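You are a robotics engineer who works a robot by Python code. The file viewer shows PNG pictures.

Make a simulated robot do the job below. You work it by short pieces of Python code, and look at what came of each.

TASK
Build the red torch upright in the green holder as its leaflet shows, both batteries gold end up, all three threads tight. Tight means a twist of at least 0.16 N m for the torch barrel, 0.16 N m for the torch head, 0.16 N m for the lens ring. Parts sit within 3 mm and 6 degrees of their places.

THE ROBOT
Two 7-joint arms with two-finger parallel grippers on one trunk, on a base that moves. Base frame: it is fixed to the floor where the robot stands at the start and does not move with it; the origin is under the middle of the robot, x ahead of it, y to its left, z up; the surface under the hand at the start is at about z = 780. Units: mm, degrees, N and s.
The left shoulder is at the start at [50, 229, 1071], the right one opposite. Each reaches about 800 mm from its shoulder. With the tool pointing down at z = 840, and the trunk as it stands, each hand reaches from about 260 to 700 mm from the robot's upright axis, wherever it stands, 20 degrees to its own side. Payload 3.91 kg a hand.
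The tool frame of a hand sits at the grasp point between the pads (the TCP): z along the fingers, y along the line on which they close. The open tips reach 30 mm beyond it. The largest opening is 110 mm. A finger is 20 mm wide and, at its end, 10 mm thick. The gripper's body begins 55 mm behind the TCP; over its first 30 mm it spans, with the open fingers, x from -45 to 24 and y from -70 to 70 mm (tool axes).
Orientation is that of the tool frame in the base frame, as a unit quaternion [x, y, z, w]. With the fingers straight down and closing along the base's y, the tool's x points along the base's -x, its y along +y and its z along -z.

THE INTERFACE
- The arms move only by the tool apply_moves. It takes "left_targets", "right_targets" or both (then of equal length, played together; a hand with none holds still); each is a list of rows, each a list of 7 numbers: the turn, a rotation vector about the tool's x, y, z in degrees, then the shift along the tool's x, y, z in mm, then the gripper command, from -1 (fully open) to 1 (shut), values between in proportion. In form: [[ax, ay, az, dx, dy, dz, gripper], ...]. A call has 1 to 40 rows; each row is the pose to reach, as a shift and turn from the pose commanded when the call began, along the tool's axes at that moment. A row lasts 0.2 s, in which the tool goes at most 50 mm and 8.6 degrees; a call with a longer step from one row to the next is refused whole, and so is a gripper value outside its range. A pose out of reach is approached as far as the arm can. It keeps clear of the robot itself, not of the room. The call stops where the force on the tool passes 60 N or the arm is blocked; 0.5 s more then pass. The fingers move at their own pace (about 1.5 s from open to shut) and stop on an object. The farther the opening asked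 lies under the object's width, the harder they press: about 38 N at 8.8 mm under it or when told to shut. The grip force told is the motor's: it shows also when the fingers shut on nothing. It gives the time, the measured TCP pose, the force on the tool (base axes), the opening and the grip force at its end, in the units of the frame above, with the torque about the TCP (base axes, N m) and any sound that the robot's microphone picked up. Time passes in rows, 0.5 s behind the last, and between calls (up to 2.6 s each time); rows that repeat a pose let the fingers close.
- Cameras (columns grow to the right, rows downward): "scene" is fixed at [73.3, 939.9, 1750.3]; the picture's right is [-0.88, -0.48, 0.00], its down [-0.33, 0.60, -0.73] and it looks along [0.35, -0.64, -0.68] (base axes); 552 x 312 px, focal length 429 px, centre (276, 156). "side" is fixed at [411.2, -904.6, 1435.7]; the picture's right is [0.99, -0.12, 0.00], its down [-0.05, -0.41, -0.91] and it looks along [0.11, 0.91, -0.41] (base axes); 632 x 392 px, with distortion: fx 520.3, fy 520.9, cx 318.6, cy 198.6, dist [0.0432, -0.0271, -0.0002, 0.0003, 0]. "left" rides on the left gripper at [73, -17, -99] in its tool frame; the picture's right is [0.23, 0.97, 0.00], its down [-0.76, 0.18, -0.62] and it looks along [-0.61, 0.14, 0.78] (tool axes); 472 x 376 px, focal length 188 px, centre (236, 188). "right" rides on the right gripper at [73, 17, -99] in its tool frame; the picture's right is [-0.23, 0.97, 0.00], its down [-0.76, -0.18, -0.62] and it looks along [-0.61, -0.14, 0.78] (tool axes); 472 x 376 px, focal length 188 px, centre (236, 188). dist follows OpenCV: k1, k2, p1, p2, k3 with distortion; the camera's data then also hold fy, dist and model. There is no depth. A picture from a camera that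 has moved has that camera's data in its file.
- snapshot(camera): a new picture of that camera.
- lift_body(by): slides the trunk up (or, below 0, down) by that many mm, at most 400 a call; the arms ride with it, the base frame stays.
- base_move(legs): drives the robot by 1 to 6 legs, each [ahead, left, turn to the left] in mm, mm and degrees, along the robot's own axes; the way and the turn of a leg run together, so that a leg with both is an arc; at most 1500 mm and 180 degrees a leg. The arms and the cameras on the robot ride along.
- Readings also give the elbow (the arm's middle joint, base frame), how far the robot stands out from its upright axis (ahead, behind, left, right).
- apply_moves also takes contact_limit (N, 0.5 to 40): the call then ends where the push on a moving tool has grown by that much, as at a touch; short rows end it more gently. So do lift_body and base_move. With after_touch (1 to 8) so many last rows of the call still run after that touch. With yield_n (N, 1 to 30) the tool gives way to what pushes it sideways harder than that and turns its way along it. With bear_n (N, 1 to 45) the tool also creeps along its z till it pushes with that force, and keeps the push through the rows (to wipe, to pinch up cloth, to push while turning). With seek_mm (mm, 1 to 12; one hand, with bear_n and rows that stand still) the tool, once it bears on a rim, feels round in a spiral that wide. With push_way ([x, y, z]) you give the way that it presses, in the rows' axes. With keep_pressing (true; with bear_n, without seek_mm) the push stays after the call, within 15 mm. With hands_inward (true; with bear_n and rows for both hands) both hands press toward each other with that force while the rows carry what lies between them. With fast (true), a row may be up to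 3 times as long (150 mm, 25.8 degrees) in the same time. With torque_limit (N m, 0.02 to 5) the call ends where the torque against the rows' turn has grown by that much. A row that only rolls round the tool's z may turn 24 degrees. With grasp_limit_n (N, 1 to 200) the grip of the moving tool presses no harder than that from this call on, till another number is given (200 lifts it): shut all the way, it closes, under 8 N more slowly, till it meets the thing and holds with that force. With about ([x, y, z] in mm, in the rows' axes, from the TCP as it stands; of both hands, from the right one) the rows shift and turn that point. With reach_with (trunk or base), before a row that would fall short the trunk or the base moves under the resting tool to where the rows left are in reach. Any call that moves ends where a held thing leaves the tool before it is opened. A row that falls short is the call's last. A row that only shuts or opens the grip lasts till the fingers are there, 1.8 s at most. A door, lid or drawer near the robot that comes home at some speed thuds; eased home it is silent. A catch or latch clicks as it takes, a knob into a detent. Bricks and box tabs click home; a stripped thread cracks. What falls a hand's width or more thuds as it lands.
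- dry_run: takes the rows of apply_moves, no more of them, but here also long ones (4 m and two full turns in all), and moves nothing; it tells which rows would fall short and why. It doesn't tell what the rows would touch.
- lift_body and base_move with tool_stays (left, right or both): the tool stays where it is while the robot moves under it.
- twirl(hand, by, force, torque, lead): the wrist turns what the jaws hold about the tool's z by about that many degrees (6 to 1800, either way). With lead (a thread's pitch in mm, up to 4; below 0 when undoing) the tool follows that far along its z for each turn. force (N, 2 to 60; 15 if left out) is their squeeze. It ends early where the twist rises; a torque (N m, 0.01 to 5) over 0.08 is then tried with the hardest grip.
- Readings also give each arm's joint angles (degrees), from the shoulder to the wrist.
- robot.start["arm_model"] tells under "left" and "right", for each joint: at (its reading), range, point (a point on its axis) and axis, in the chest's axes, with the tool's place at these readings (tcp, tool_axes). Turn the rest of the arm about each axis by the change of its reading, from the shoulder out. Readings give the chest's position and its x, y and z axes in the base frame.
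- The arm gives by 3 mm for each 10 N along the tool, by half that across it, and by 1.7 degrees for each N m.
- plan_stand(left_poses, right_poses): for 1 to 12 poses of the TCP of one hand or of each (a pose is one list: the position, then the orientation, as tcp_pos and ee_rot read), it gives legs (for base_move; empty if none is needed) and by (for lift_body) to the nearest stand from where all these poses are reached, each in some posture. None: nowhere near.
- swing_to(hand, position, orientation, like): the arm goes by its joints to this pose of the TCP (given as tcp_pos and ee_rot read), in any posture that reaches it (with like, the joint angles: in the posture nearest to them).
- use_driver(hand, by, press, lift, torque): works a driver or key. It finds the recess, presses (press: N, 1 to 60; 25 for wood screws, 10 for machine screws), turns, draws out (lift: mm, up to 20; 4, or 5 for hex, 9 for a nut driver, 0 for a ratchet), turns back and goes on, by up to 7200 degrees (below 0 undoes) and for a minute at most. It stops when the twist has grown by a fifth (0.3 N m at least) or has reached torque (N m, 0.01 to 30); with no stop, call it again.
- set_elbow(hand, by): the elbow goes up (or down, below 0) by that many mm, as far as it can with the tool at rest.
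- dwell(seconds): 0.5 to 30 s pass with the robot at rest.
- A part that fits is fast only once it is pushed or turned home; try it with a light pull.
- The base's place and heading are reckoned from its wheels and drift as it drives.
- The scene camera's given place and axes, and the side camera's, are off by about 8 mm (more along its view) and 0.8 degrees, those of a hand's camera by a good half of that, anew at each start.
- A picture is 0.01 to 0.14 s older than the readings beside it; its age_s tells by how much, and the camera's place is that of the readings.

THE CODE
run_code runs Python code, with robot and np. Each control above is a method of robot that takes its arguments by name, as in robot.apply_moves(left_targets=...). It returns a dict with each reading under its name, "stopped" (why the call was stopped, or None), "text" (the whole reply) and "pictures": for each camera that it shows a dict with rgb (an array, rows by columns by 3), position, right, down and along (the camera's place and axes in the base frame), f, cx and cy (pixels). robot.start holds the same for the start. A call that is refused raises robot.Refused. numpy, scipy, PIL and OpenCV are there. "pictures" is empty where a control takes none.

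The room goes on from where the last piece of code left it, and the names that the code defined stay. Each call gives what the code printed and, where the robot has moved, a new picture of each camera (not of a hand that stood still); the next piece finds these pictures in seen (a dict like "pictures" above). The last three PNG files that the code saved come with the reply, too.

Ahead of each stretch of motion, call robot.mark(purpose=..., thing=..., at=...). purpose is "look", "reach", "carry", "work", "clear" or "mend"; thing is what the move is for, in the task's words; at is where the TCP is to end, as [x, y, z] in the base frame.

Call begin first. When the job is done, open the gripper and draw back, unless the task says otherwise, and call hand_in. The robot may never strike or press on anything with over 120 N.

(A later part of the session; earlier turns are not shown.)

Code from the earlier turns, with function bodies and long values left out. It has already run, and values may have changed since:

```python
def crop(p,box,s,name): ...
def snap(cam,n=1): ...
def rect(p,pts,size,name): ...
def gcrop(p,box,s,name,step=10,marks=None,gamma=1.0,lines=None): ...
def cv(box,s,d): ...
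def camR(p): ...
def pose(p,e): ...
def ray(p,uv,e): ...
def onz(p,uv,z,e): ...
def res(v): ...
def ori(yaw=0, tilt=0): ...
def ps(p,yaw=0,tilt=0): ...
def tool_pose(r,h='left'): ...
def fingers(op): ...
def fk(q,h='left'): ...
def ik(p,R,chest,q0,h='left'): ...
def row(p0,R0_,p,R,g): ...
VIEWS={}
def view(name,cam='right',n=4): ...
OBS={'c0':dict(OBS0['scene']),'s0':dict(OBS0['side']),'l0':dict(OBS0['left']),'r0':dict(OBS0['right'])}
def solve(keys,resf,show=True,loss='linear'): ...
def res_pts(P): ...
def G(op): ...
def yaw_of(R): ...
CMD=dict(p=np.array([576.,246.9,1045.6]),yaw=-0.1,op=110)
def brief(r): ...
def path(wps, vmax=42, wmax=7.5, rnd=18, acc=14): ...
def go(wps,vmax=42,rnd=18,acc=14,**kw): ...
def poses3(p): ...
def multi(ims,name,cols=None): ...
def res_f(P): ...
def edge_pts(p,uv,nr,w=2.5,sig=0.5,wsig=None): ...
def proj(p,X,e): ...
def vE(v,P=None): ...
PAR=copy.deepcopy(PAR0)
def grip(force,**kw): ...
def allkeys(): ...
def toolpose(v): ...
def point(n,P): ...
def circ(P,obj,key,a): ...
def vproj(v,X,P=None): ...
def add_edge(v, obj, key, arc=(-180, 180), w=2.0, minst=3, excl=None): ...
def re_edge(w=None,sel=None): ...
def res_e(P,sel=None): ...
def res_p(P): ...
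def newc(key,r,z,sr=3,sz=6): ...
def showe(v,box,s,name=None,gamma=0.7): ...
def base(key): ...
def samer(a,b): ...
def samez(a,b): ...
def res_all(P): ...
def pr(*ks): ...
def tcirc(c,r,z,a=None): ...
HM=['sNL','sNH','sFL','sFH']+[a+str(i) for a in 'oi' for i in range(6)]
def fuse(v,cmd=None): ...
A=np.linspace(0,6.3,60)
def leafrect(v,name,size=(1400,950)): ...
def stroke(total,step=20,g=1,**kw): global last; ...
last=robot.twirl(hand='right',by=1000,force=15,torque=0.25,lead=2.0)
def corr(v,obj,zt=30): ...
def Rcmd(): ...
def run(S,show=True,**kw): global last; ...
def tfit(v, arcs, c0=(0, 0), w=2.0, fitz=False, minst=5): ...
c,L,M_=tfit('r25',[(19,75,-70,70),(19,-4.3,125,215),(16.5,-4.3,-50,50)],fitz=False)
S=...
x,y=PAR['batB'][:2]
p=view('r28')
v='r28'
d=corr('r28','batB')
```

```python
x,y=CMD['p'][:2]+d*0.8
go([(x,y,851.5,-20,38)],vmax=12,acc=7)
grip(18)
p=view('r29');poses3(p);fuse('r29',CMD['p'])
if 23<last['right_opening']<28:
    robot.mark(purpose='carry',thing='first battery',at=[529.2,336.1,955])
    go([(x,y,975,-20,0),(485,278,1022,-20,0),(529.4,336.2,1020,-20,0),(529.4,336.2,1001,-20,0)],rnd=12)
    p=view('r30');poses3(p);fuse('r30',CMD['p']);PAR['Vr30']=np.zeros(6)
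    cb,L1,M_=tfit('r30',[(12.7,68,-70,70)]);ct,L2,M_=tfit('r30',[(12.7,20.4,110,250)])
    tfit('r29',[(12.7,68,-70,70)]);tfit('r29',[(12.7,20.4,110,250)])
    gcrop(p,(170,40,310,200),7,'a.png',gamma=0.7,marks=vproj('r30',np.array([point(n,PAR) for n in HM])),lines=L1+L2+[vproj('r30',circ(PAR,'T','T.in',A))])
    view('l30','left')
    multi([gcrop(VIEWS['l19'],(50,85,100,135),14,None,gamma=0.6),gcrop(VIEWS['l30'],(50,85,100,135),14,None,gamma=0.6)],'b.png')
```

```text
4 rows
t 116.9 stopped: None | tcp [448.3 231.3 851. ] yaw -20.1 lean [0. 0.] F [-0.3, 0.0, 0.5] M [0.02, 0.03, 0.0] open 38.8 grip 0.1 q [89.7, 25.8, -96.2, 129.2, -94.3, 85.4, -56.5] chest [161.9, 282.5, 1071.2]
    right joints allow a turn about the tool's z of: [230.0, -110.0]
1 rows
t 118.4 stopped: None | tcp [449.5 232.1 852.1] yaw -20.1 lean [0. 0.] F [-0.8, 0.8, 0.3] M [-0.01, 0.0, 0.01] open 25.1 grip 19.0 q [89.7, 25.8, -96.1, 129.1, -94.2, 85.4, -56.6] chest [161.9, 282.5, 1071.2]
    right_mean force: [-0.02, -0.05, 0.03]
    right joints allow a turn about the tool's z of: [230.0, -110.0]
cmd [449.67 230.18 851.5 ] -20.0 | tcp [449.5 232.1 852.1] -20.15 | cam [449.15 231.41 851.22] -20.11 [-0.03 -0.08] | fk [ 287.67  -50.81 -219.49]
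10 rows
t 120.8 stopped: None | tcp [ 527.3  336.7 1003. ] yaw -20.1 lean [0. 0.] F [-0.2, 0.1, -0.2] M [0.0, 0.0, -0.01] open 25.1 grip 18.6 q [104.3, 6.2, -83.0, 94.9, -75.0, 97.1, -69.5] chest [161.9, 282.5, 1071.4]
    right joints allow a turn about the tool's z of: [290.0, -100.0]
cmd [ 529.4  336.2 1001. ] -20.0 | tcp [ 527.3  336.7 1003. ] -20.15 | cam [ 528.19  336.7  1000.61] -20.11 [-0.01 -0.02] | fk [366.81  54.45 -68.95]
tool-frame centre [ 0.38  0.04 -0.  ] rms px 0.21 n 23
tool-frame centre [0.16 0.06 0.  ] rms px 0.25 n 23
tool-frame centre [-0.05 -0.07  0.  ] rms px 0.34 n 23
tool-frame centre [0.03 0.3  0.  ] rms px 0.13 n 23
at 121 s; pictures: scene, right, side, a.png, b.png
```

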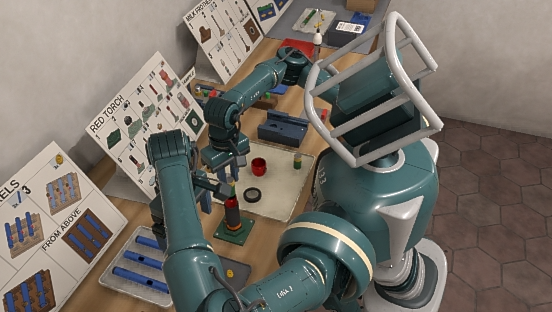

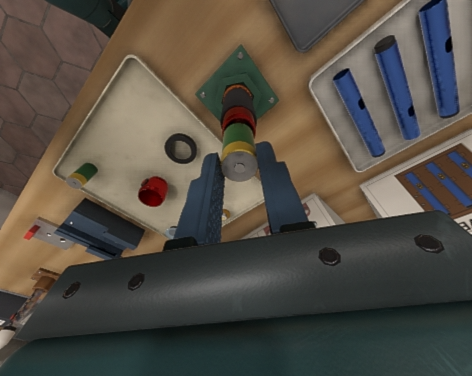

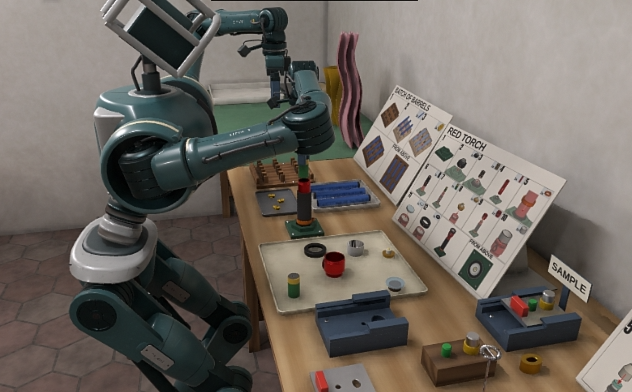

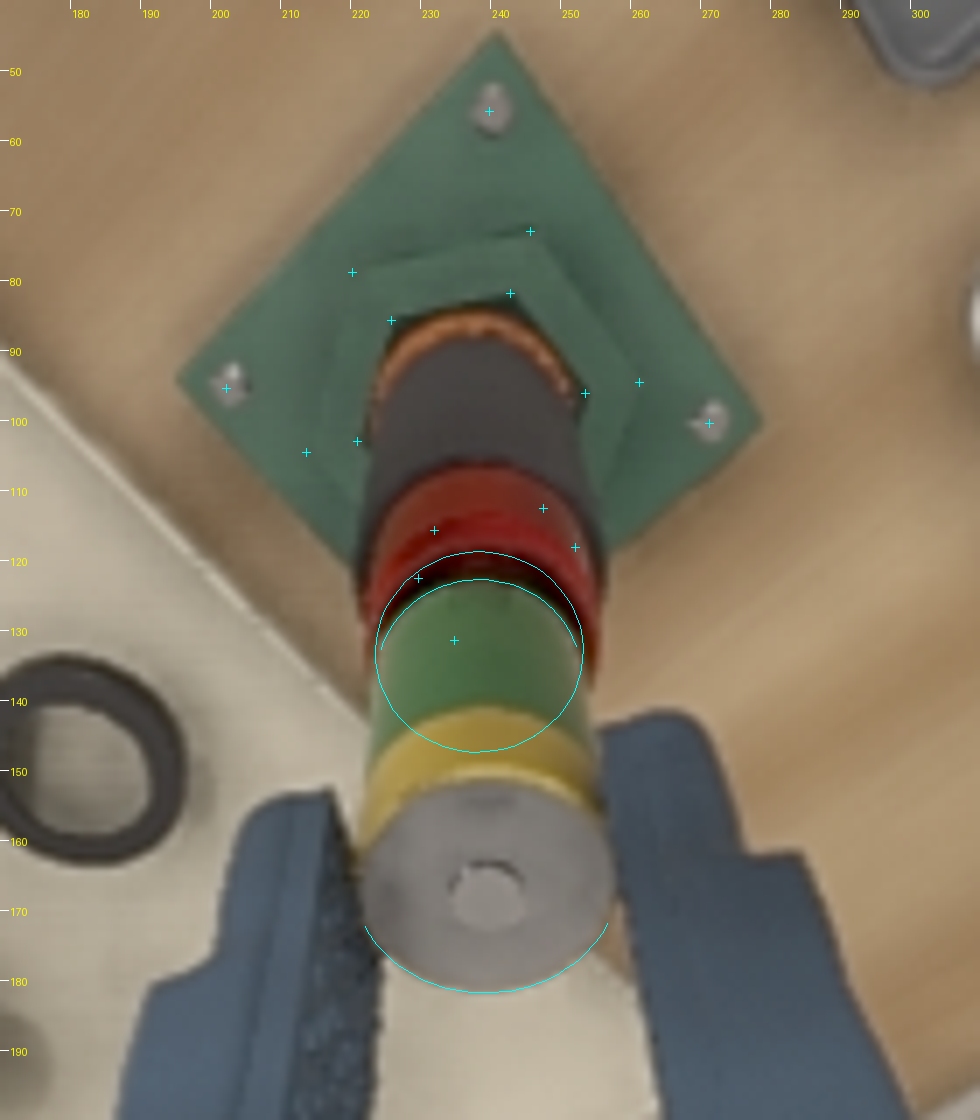

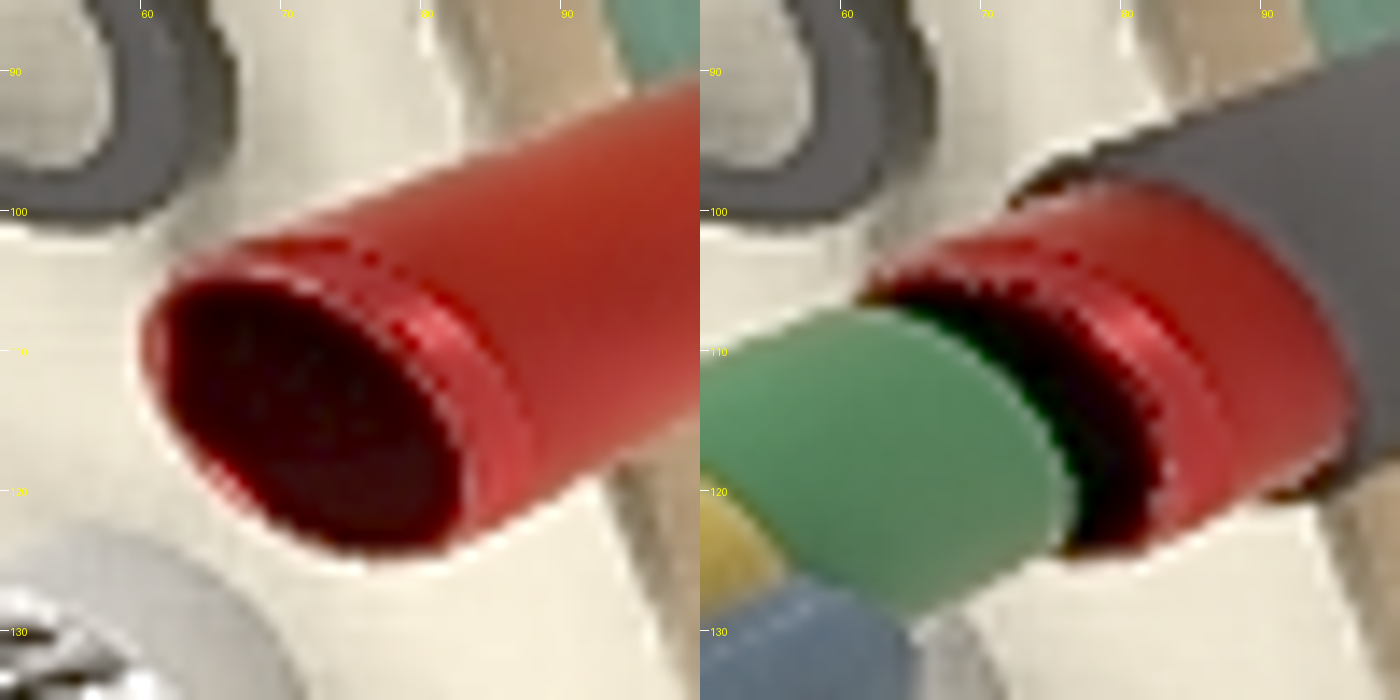

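```python
v='r30'
OBS[v]=cv((170,40),7,dict(sNL=(229,386),sNH=(492,110),sFH=(710,422)))
add_edge(v,'batA','batA.b',(-70,70));add_edge(v,'head','head.t',(110,250),minst=10);add_edge(v,'T','T.in',(-55,55),w=1.5)
s=solve(['V'+v],res_all,2,'soft_l1')
d=corr(v,'T',75)
t,R=toolpose(v);cT,_,_=tfit(v,[(13.66,t[2]-922.5,-55,55)],w=1.5)
d=np.clip(d-R.apply([0.15,0,0])[:2],-1.5,1.5)
x,y=CMD['p'][:2]+d*0.9;print(x,y)
S=[[x,y,z,-20,0] for z in (997,994,991.5,989,986.5,983,978.5,974,969.5,965,961,958,955.5,954)]
run(S,contact_limit=4)
p=view('r31');poses3(p);fuse('r31');view('s31','side',8)
multi([gcrop(p,(190,90,290,200),7,None,gamma=0.7),gcrop(VIEWS['s31'],(275,160,335,220),12,None,gamma=0.6)],'b.png')
```

```text
chi2 813.7 n 1530
Vr30 [-0.62  0.52 -0.55 -0.08 -0.01  0.02] +- [0.31 0.31 0.38 0.07 0.06 0.07]
tool [ 528.09  335.89 1002.38] lean [ 0.06 -0.06] corr [1.01 0.31]
tool-frame centre [-0.78  0.76 -0.  ] rms px 0.16 n 18
530.4321207230205 336.4332692232584
14 rows
t 124.1 stopped: None | tcp [531.9 336.3 954.4] yaw -20.1 lean [0. 0.] F [0.4, 1.2, -0.7] M [0.03, 0.0, -0.04] open 25.1 grip 18.2 q [99.9, 6.6, -86.9, 97.3, -79.7, 93.0, -68.8] chest [161.9, 282.5, 1071.4]
    right joints allow a turn about the tool's z of: [290.0, -100.0]
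cmd [530.43 336.43 954.  ] -20.0 | tcp [531.9 336.3 954.4] -20.15 | cam [529.17 335.32 953.4 ] -20.07 [-0.21 -0.03] | fk [ 368.7    54.74 -116.84]
at 124 s; pictures: scene, right, side, b.png
```

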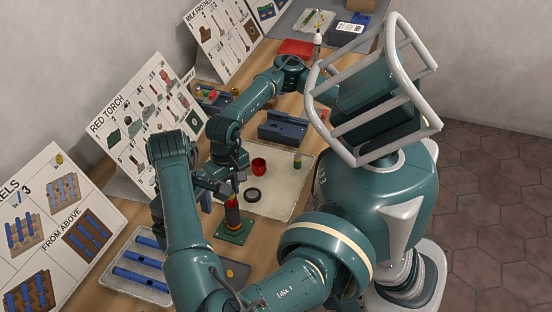

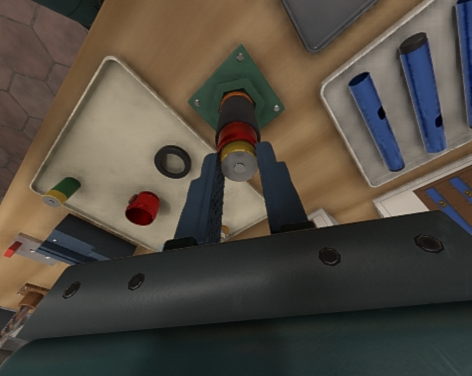

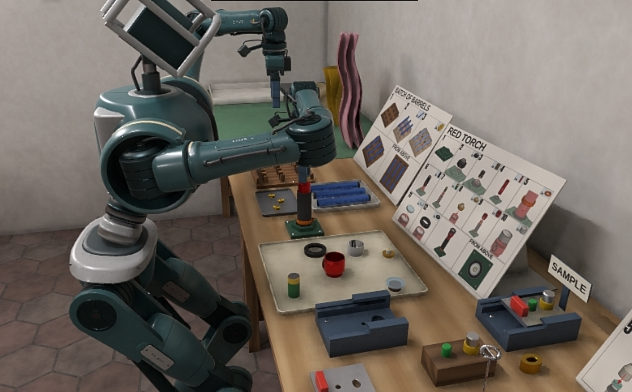

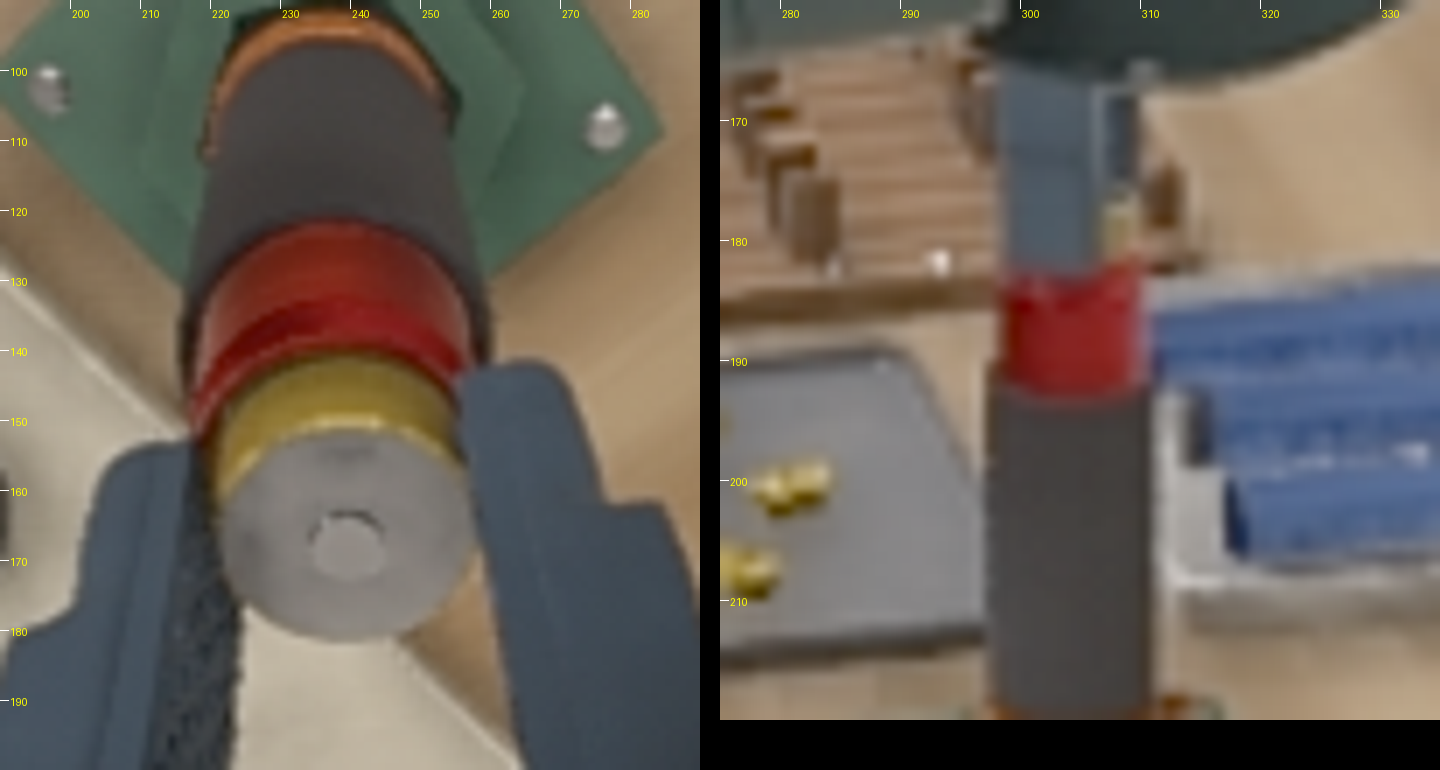

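```python
robot.mark(purpose='clear',thing='first battery',at=[x,y,975])
run([[x,y,954,-20,36]])
p=view('r32');fuse('r32',CMD['p']);view('l32','left')
ims=[gcrop(p,(190,90,290,200),7,None,gamma=0.6)]
x0,y0=x,y
x,y=PAR['batA'][:2]
robot.mark(purpose='reach',thing='second battery',at=[x,y,852])
go([(x0,y0,990,-20,38),(510,230,975,-20,40),(x,y,910,-20,40),(x,y,873,-20,40)],rnd=12)
v='r33';p=view(v);poses3(p);fuse(v,CMD['p']);PAR['V'+v]=np.zeros(6);view('l33','left')
add_edge(v,'batA','batA.t',(100,260));add_edge(v,'batA','batA.b',(-70,70))
s=solve(['V'+v],res_all,2,'soft_l1')
d=corr(v,'batA')
multi(ims+[showe(v,(190,90,290,200),7)],'a.png')
```

```text
1 rows
t 124.7 stopped: None | tcp [531.9 336.4 954.3] yaw -20.1 lean [0. 0.] F [0.0, -0.2, 0.8] M [-0.02, 0.02, -0.01] open 36.0 grip 0.1 q [99.9, 6.6, -86.9, 97.3, -79.7, 93.0, -68.7] chest [161.9, 282.5, 1071.4]
    right_mean force: [-0.32, 0.02, -0.77]
    right joints allow a turn about the tool's z of: [290.0, -100.0]
12 rows
t 127.6 stopped: None | tcp [475.5  32.5 872.9] yaw -20.1 lean [0. 0.] F [0.6, 0.5, -0.1] M [-0.01, -0.05, 0.0] open 38.8 grip 0.1 q [88.4, 70.3, -90.2, 135.8, -91.7, 89.3, -94.5] chest [161.9, 282.5, 1071.2]
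    right joints allow a turn about the tool's z of: [260.0, -70.0]
cmd [477.94  32.25 873.  ] -20.0 | tcp [475.5  32.5 872.9] -20.15 | cam [477.12  32.36 873.16] -20.02 [-0.03  0.01] | fk [ 316.02 -249.83 -198.31]
chi2 825.2 n 1561
Vr33 [-0.43  0.17 -0.36  0.01 -0.04 -0.  ] +- [0.3  0.27 0.41 0.1  0.1  0.12]
tool [476.48  32.   873.39] lean [-0.06 -0.01] corr [1.48 0.26]
at 128 s; pictures: scene, right, side, a.png
```

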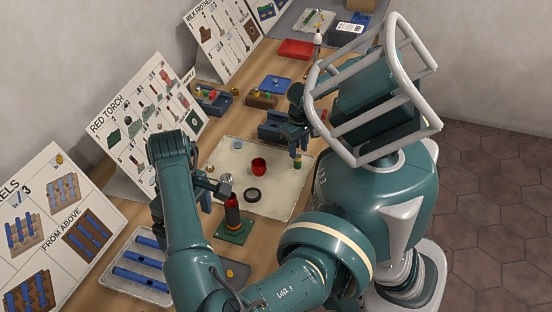

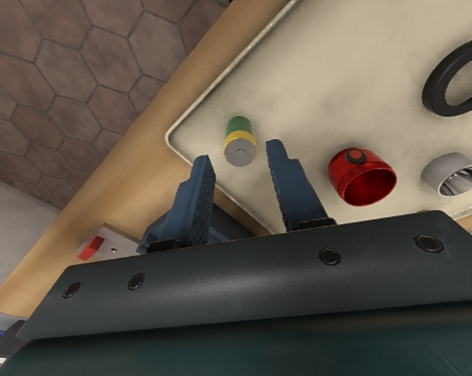

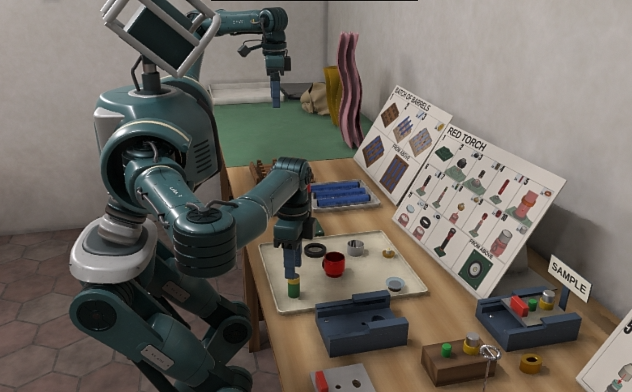

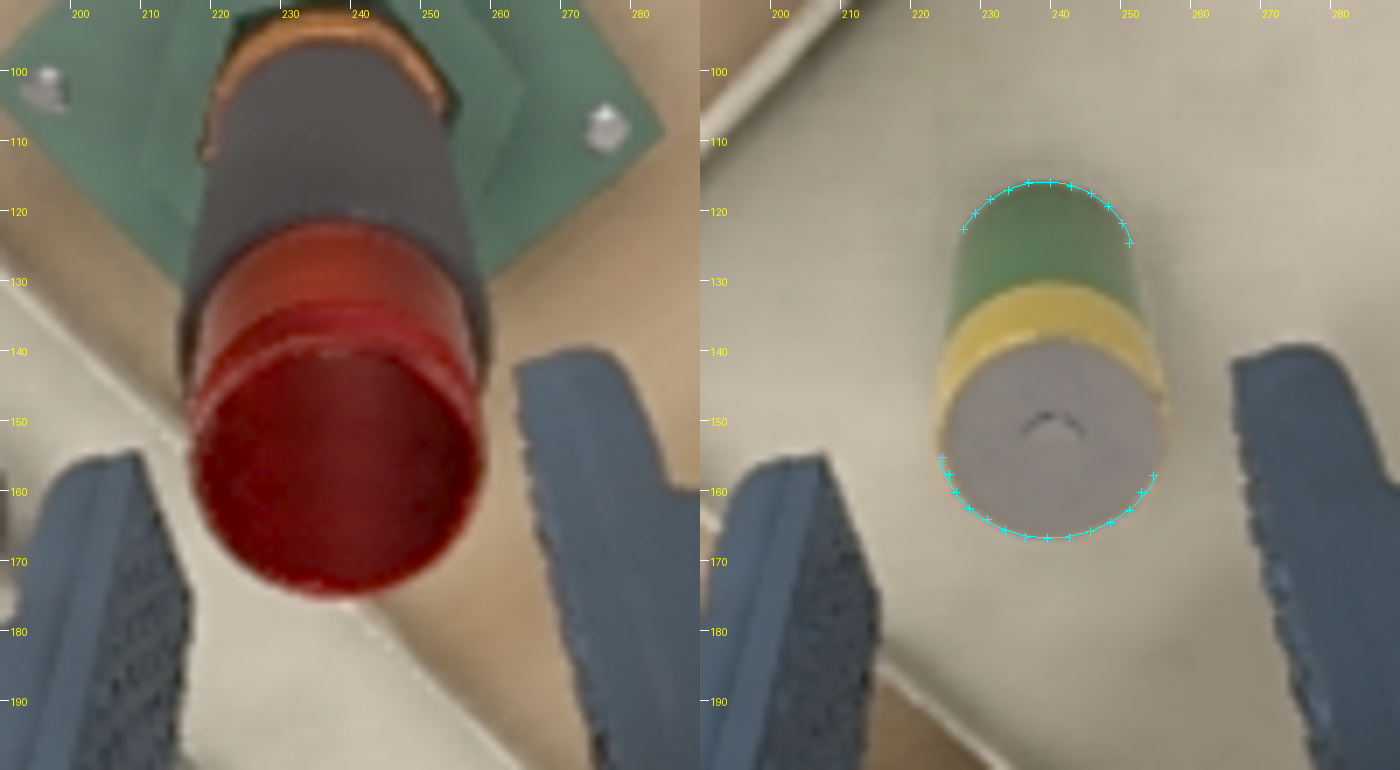

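```python
c32,_,_=tfit('r32',[(15.2,31.7,105,255)],minst=10);print('world',ori(-20).apply([c32[0],c32[1],0]))
x,y=CMD['p'][:2]+d*0.8
go([(x,y,851,-20,38)],vmax=12,acc=7)
grip(18)
p=view('r34');poses3(p);fuse('r34',CMD['p'])
if 23<last['right_opening']<28:
    robot.mark(purpose='carry',thing='second battery',at=[529.2,336.1,954])
    tx,ty=np.array([x0,y0])+ori(-20).apply([c32[0],c32[1],0])[:2];print(tx,ty)
    go([(x,y,900,-20,0),(510,230,1018,-20,0),(tx,ty,1020,-20,0),(tx,ty,1000,-20,0)],rnd=12)
    v='r35';p=view(v);poses3(p);fuse(v,CMD['p'])
    cb,L1,M_=tfit(v,[(12.7,68,-70,70)]);ct,L2,M_=tfit(v,[(12.7,20.4,110,250)])
    cT,L3,_=tfit(v,[(13.66,1001-922.5,-55,55)],w=1.5)
    gcrop(p,(170,40,310,200),7,'a.png',gamma=0.7,marks=vproj(v,np.array([point(n,PAR) for n in HM])),lines=L1+L2+L3)
```

```text
tool-frame centre [ 0.65 -0.64  0.  ] rms px 0.17 n 25
world [-0.83 -0.37  0.  ]
4 rows
t 128.7 stopped: None | tcp [479.3  33.  851.4] yaw -20.1 lean [0. 0.] F [-0.6, -0.2, 0.8] M [0.04, -0.02, 0.0] open 38.8 grip 0.1 q [85.4, 69.7, -92.0, 135.1, -95.6, 86.8, -94.4] chest [161.9, 282.5, 1071.2]
    right joints allow a turn about the tool's z of: [260.0, -70.0]
1 rows
t 130.0 stopped: None | tcp [479.2  32.9 851.3] yaw -20.1 lean [0. 0.] F [-0.4, -0.1, 1.0] M [0.03, 0.02, -0.05] open 25.0 grip 18.1 q [85.4, 69.7, -92.0, 135.2, -95.7, 86.8, -94.4] chest [161.9, 282.5, 1071.2]
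    right_mean force: [-0.06, -0.02, 0.21]
    right joints allow a turn about the tool's z of: [260.0, -70.0]
cmd [479.13  32.45 851.  ] -20.0 | tcp [479.2  32.9 851.3] -20.15 | cam [479.11  33.33 851.11] -20.09 [-0.01 -0.02] | fk [ 317.39 -248.58 -220.14]
529.5990140833459 336.0588692531897
12 rows
t 132.8 stopped: None | tcp [ 529.8  336.7 1000.3] yaw -20.1 lean [0. 0.] F [-0.4, 0.0, -1.8] M [-0.01, -0.02, -0.06] open 25.0 grip 18.3 q [104.8, 6.2, -83.9, 94.8, -74.6, 96.3, -69.7] chest [161.9, 282.5, 1071.4]
    right joints allow a turn about the tool's z of: [290.0, -100.0]
cmd [ 529.6   336.06 1000.  ] -20.0 | tcp [ 529.8  336.7 1000.3] -20.15 | cam [ 529.23  337.21 1000.38] -20.18 [-0.07 -0.09] | fk [367.55  54.83 -70.88]
tool-frame centre [ 0.1  -0.29 -0.  ] rms px 0.22 n 23
tool-frame centre [-0.32 -0.11  0.  ] rms px 0.29 n 23
tool-frame centre [ 0.03  0.3  -0.  ] rms px 0.07 n 18
at 133 s; pictures: scene, right, side, a.png
```

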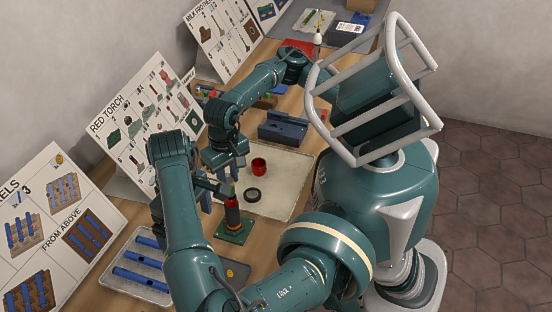

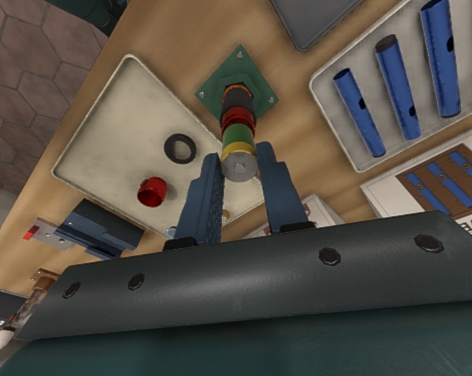

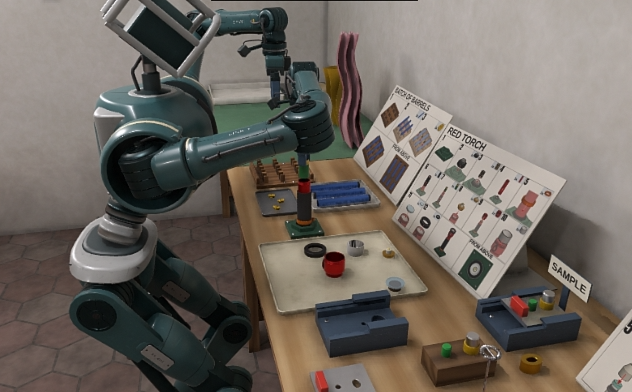

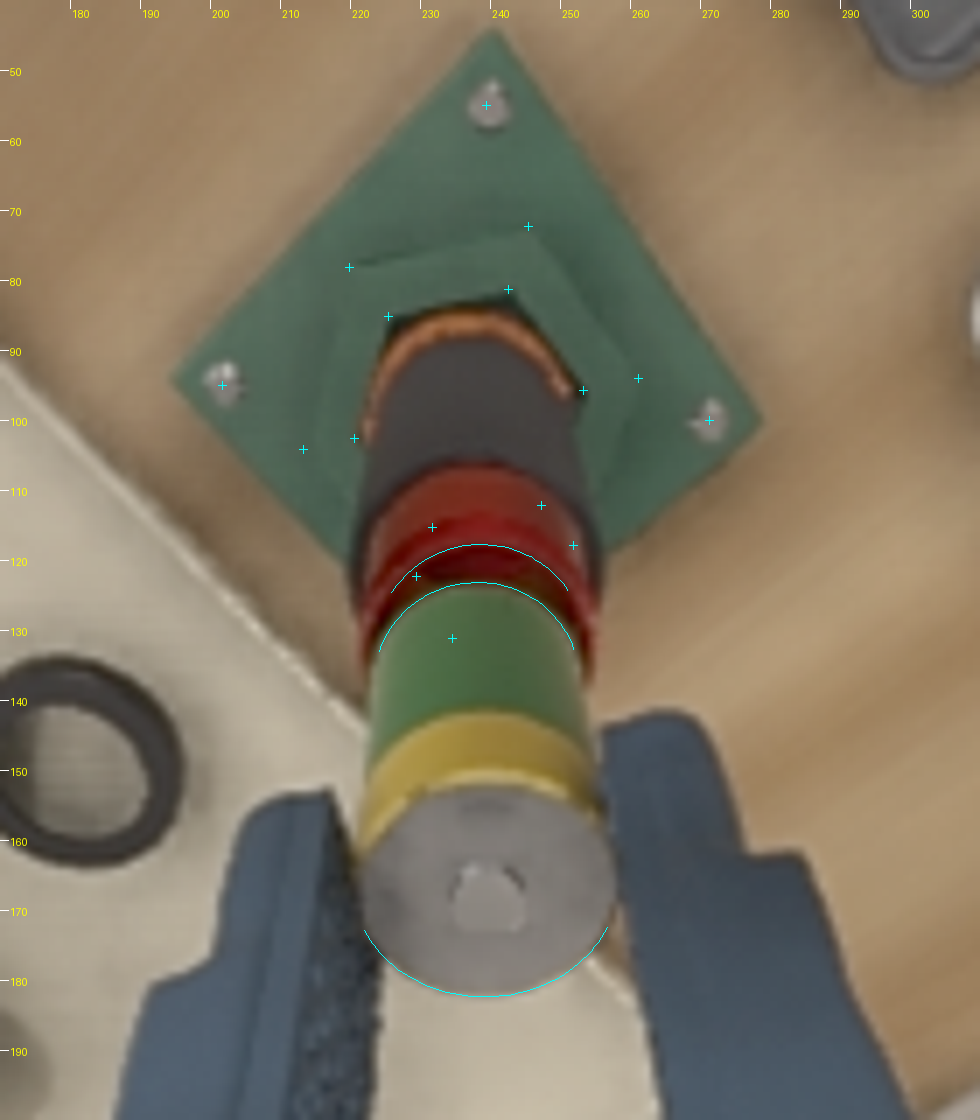

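```python
x,y=tx+0.1,ty+0.15
S=[[x,y,z,-20,0] for z in (997,994,991.5,989,986.5,983,978.5,974,969.5,965,961,958,955.5,954)]
run(S,contact_limit=4)
if not last['stopped'] and last['right_tcp_pos'][2]<956.5:
    robot.mark(purpose='clear',thing='second battery',at=[x,y,975])
    run([[x,y,954,-20,36]])
p=view('r36');poses3(p);fuse('r36',CMD['p']);view('s36','side',8);view('l36','left')
c36,L,_=tfit('r36',[(15.2,31.7,105,255)],minst=10);print('world',ori(-20).apply([c36[0],c36[1],0]))
multi([gcrop(p,(190,90,290,200),7,None,gamma=0.7),gcrop(VIEWS['l36'],(50,85,100,135),14,None,gamma=0.6)],'b.png')
def around(v,X,h,s,**k):
    u=vproj(v,np.array([X]))[0].round().astype(int); return gcrop(VIEWS[v],(u[0]-h,u[1]-h,u[0]+h,u[1]+h),s,None,**k)
B=np.r_[PAR['bulb'][:2],792]
multi([around('s19',B,12,20),around('c0',B,12,20),around('r13',B,20,12),around('r15',B,20,12),around('r3',B,40,6),around('l1',B,15,16)],'a.png',3)
```

```text
14 rows
t 135.9 stopped: None | tcp [527.6 334.8 953.8] yaw -20.1 lean [0.02 0.11] F [0.6, 0.0, -0.8] M [-0.03, -0.02, 0.02] open 25.0 grip 18.3 q [101.5, 6.7, -88.4, 97.6, -78.4, 91.4, -68.7] chest [161.9, 282.6, 1070.9]
    right joints allow a turn about the tool's z of: [290.0, -100.0]
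1 rows
t 136.5 stopped: None | tcp [527.6 334.7 954. ] yaw -20.1 lean [0.02 0.11] F [0.7, -0.5, -0.1] M [0.0, -0.02, 0.01] open 35.8 grip 0.1 q [101.4, 6.7, -88.3, 97.6, -78.4, 91.5, -68.8] chest [161.9, 282.5, 1071.0]
    right_mean force: [0.16, -0.09, -0.01]
    right joints allow a turn about the tool's z of: [290.0, -100.0]
cmd [529.7  336.21 954.  ] -20.0 | tcp [527.6 334.7 954. ] -20.15 | cam [528.46 336.88 954.05] -20.13 [-0.08  0.09] | fk [ 367.26   54.8  -116.39]
tool-frame centre [-0.49  0.15  0.  ] rms px 0.18 n 25
world [ 0.52 -0.03  0.  ]
at 137 s; pictures: scene, right, side, b.png, a.png
```

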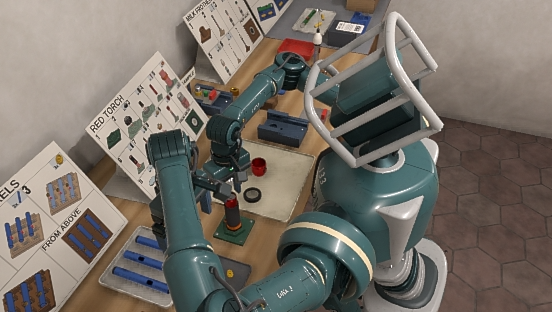

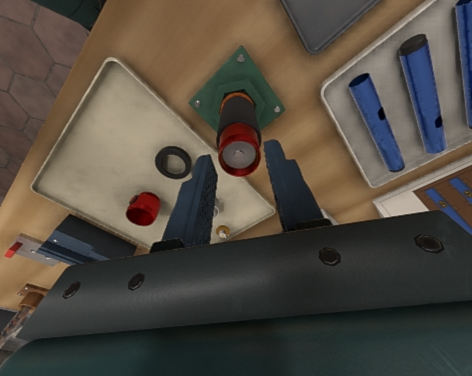

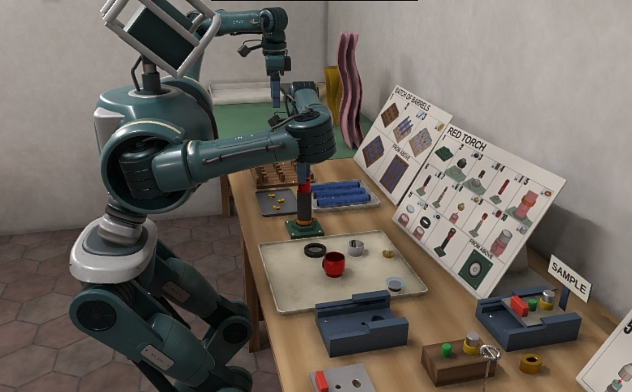

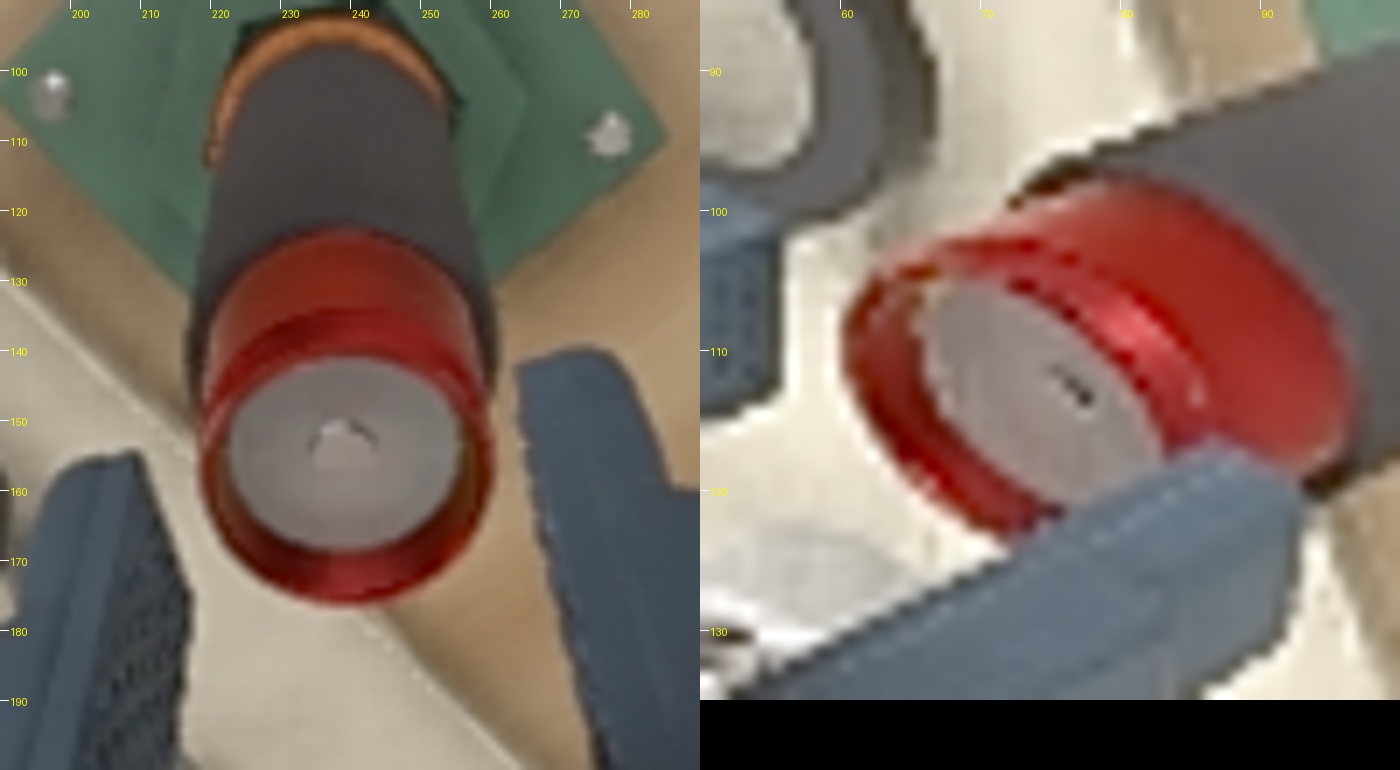

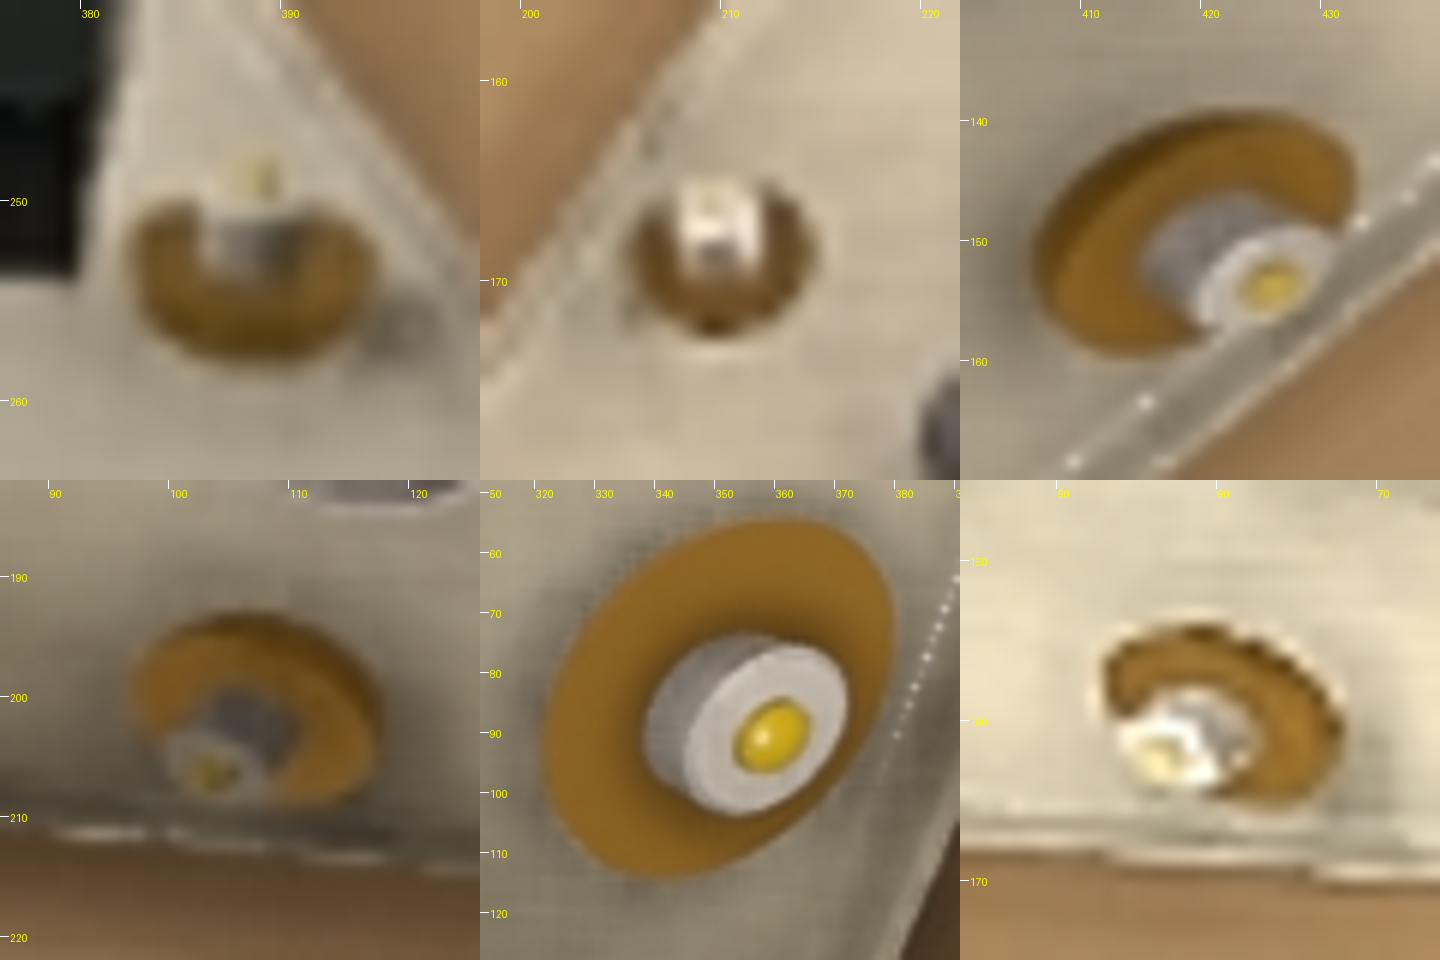

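```python
newc('bulb.d',14.7,790);newc('bulb.s',6.5,799);newc('bulb.db',14.7,787);samer('bulb.d','bulb.db')
for v in('r2','r3'): add_edge(v,'bulb','bulb.d',(95,265),w=2.5,minst=8);add_edge(v,'bulb','bulb.s',(100,260),minst=8);add_edge(v,'bulb','bulb.db',(-70,70),w=2.5)
add_edge('r3','bulb','bulb.s',(-180,180),minst=6)
for v in('r13','r15','r1'): add_edge(v,'bulb','bulb.db',(-70,70))
K=['bulb','bulb.d','bulb.s','bulb.db']
solve(K,res_all,0,'soft_l1');re_edge(1.5,lambda k:k[1]=='bulb');solve(K,res_all,1,'soft_l1')
x0,y0=CMD['p'][:2]
x,y=PAR['bulb'][:2]+[0.5,0]
robot.mark(purpose='reach',thing='bulb',at=[x,y,822])
go([(x0,y0,990,-20,36),(610,267,970,-25,32),(x,y,890,-30,28),(x,y,845,-30,28)],rnd=12)
v='r37';p=view(v);poses3(p);fuse(v,CMD['p']);PAR['V'+v]=np.zeros(6)
add_edge(v,'bulb','bulb.d',(95,265),w=2.5,minst=8);add_edge(v,'bulb','bulb.s',(100,260),minst=8);add_edge(v,'bulb','bulb.db',(-70,70),w=2.5)
solve(K+['V'+v],res_all,2,'soft_l1')
d=corr(v,'bulb')
multi([showe(v,(200,110,280,190),9),showe('r3',(310,45,390,125),9)],'a.png')
```

```text
chi2 892.1 n 1711
bulb [719.79 172.83 800.72] +- [0.12 0.04 0.36]
bulb.d [ 14.85 790.46] +- [0.09 0.27]
bulb.s [  6.64 798.72] +- [0.03 0.22]
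bulb.db [ 14.61 786.02] +- [0.08 0.23]
11 rows
t 139.2 stopped: None | tcp [720.7 173.2 846. ] yaw -29.8 lean [ 0.16 -0.28] F [0.3, 0.0, 0.1] M [0.0, -0.03, 0.0] open 30.0 grip 0.1 q [88.7, 20.7, -94.5, 69.5, -89.6, 85.0, -101.4] chest [161.9, 282.5, 1070.9]
    right joints allow a turn about the tool's z of: [270.0, -70.0]
cmd [720.29 172.83 845.  ] -30.0 | tcp [720.7 173.2 846. ] -29.80 | cam [719.93 172.66 846.28] -29.84 [-0.02 -0.33] | fk [ 559.07 -108.72 -224.65]
chi2 920.3 n 1754
bulb [719.82 172.83 800.7 ] +- [0.12 0.04 0.36]
bulb.d [ 14.87 790.36] +- [0.08 0.27]
bulb.s [  6.63 798.66] +- [0.03 0.22]
bulb.db [ 14.61 786.08] +- [0.08 0.23]
Vr37 [-0.24 -0.2  -2.09  0.05 -0.04 -0.02] +- [0.3  0.3  0.59 0.1  0.1  0.12]
tool [718.97 173.72 847.21] lean [-0.08 -0.33] corr [ 0.89 -0.72]
at 139 s; pictures: scene, right, side, a.png
```

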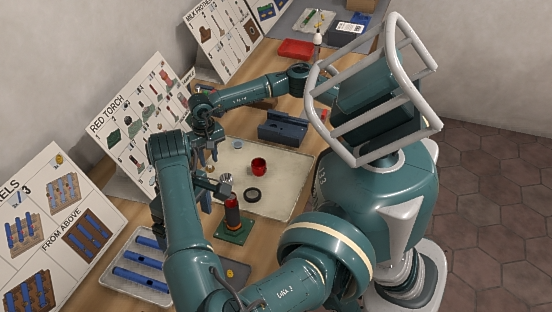

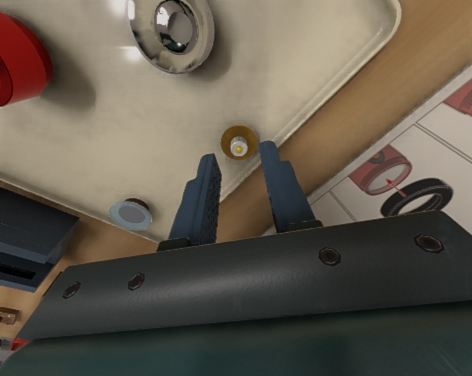

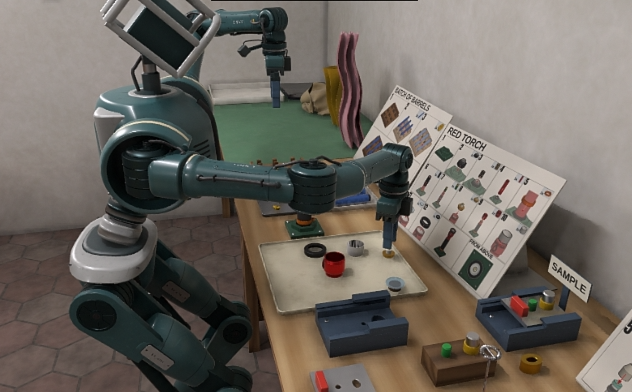

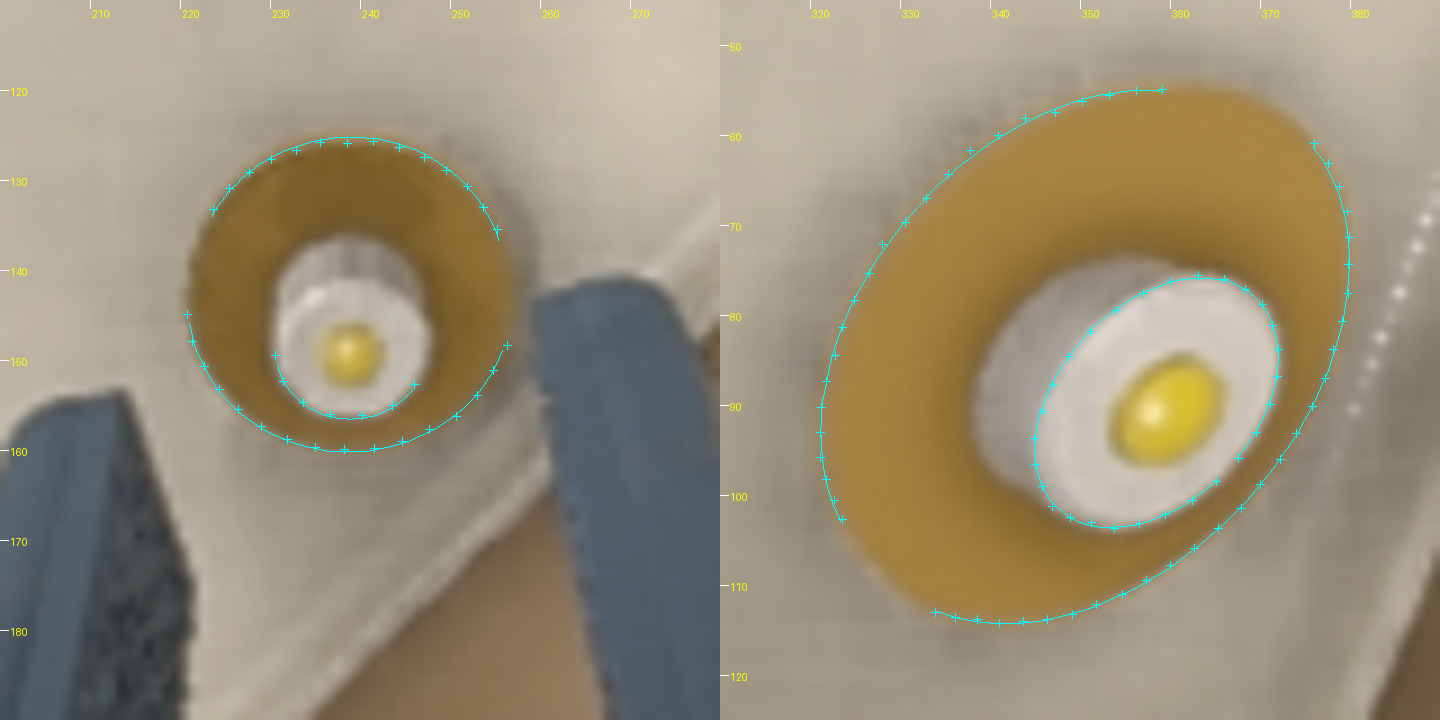

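```python
x,y=CMD['p'][:2]+[0.4,-0.3]
go([(x,y,821,-30,26)],vmax=12,acc=7)
grip(12)
p=view('r38');poses3(p);fuse('r38',CMD['p'])
zt=np.mean([821,p['tcp'][2],p['pos0'][2]-99]);print(zt)
tfit('r38',[(14.7,zt-786,-70,70),(14.8,zt-790.2,140,200),(6.6,zt-798.7,110,240)],fitz=True)
if 11<last['right_opening']<15:
    robot.mark(purpose='carry',thing='bulb',at=[529.2,336.1,957])
    tx,ty=529.8,336.2
    go([(x,y,880,-30,0),(610,267,985,-25,0),(tx,ty,990,-20,0),(tx,ty,970,-20,0)],rnd=12)
    v='r39';p=view(v);poses3(p);fuse(v,CMD['p']);PAR['V'+v]=np.zeros(6);view('s39','side',8);view('l39','left')
    cb,L1,_=tfit(v,[(14.7,zt-786,-70,70),(14.8,zt-790.2,140,200),(6.6,zt-798.7,110,240)])
    gcrop(p,(170,40,310,200),7,'a.png',gamma=0.7,marks=vproj(v,np.array([point(n,PAR) for n in HM])),lines=L1+[vproj(v,circ(PAR,'T','T.in',A))])
    multi([gcrop(VIEWS['l39'],(50,85,100,135),14,None,gamma=0.6),gcrop(VIEWS['s39'],(280,155,330,205),14,None,gamma=0.6)],'b.png')
```

```text
4 rows
t 140.2 stopped: None | tcp [721.3 172.  822.4] yaw -29.9 lean [ 0.16 -0.28] F [-0.3, 0.4, 1.2] M [0.0, 0.03, 0.02] open 27.2 grip 0.0 q [86.5, 20.3, -95.4, 68.6, -90.9, 82.8, -101.7] chest [161.8, 282.5, 1071.0]
    right joints allow a turn about the tool's z of: [270.0, -70.0]
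1 rows
t 141.8 stopped: None | tcp [721.3 172.1 822.5] yaw -29.9 lean [ 0.19 -0.17] F [0.3, -0.1, 2.3] M [0.02, -0.02, 0.03] open 11.9 grip 11.1 q [86.5, 20.3, -95.3, 68.6, -90.9, 82.8, -101.7] chest [161.7, 282.5, 1071.0]
    right_mean force: [-0.19, -0.12, 0.6]
    right joints allow a turn about the tool's z of: [270.0, -70.0]
cmd [720.69 172.53 821.  ] -30.0 | tcp [721.3 172.1 822.5] -29.91 | cam [720.25 172.35 823.04] -29.85 [ 0.   -0.16] | fk [ 559.53 -108.82 -248.2 ]
822.1333333333333
tool-frame centre [-3.22 -0.93  4.56] rms px 0.39 n 49
11 rows
t 144.6 stopped: None | tcp [529.7 336.7 969.5] yaw -19.9 lean [ 0.11 -0.02] F [-0.5, -0.1, 0.0] M [0.01, 0.02, 0.0] open 11.9 grip 10.7 q [102.1, 6.5, -86.2, 96.8, -77.6, 93.6, -69.2] chest [161.9, 282.5, 1070.6]
    right joints allow a turn about the tool's z of: [290.0, -100.0]
cmd [529.8 336.2 970. ] -20.0 | tcp [529.7 336.7 969.5] -19.92 | cam [528.75 336.98 970.34] -19.89 [0.11 0.12] | fk [ 367.43   55.32 -100.39]
tool-frame centre [-0.03 -0.01 -0.  ] rms px 0.39 n 48
at 145 s; pictures: scene, right, side, a.png, b.png
```

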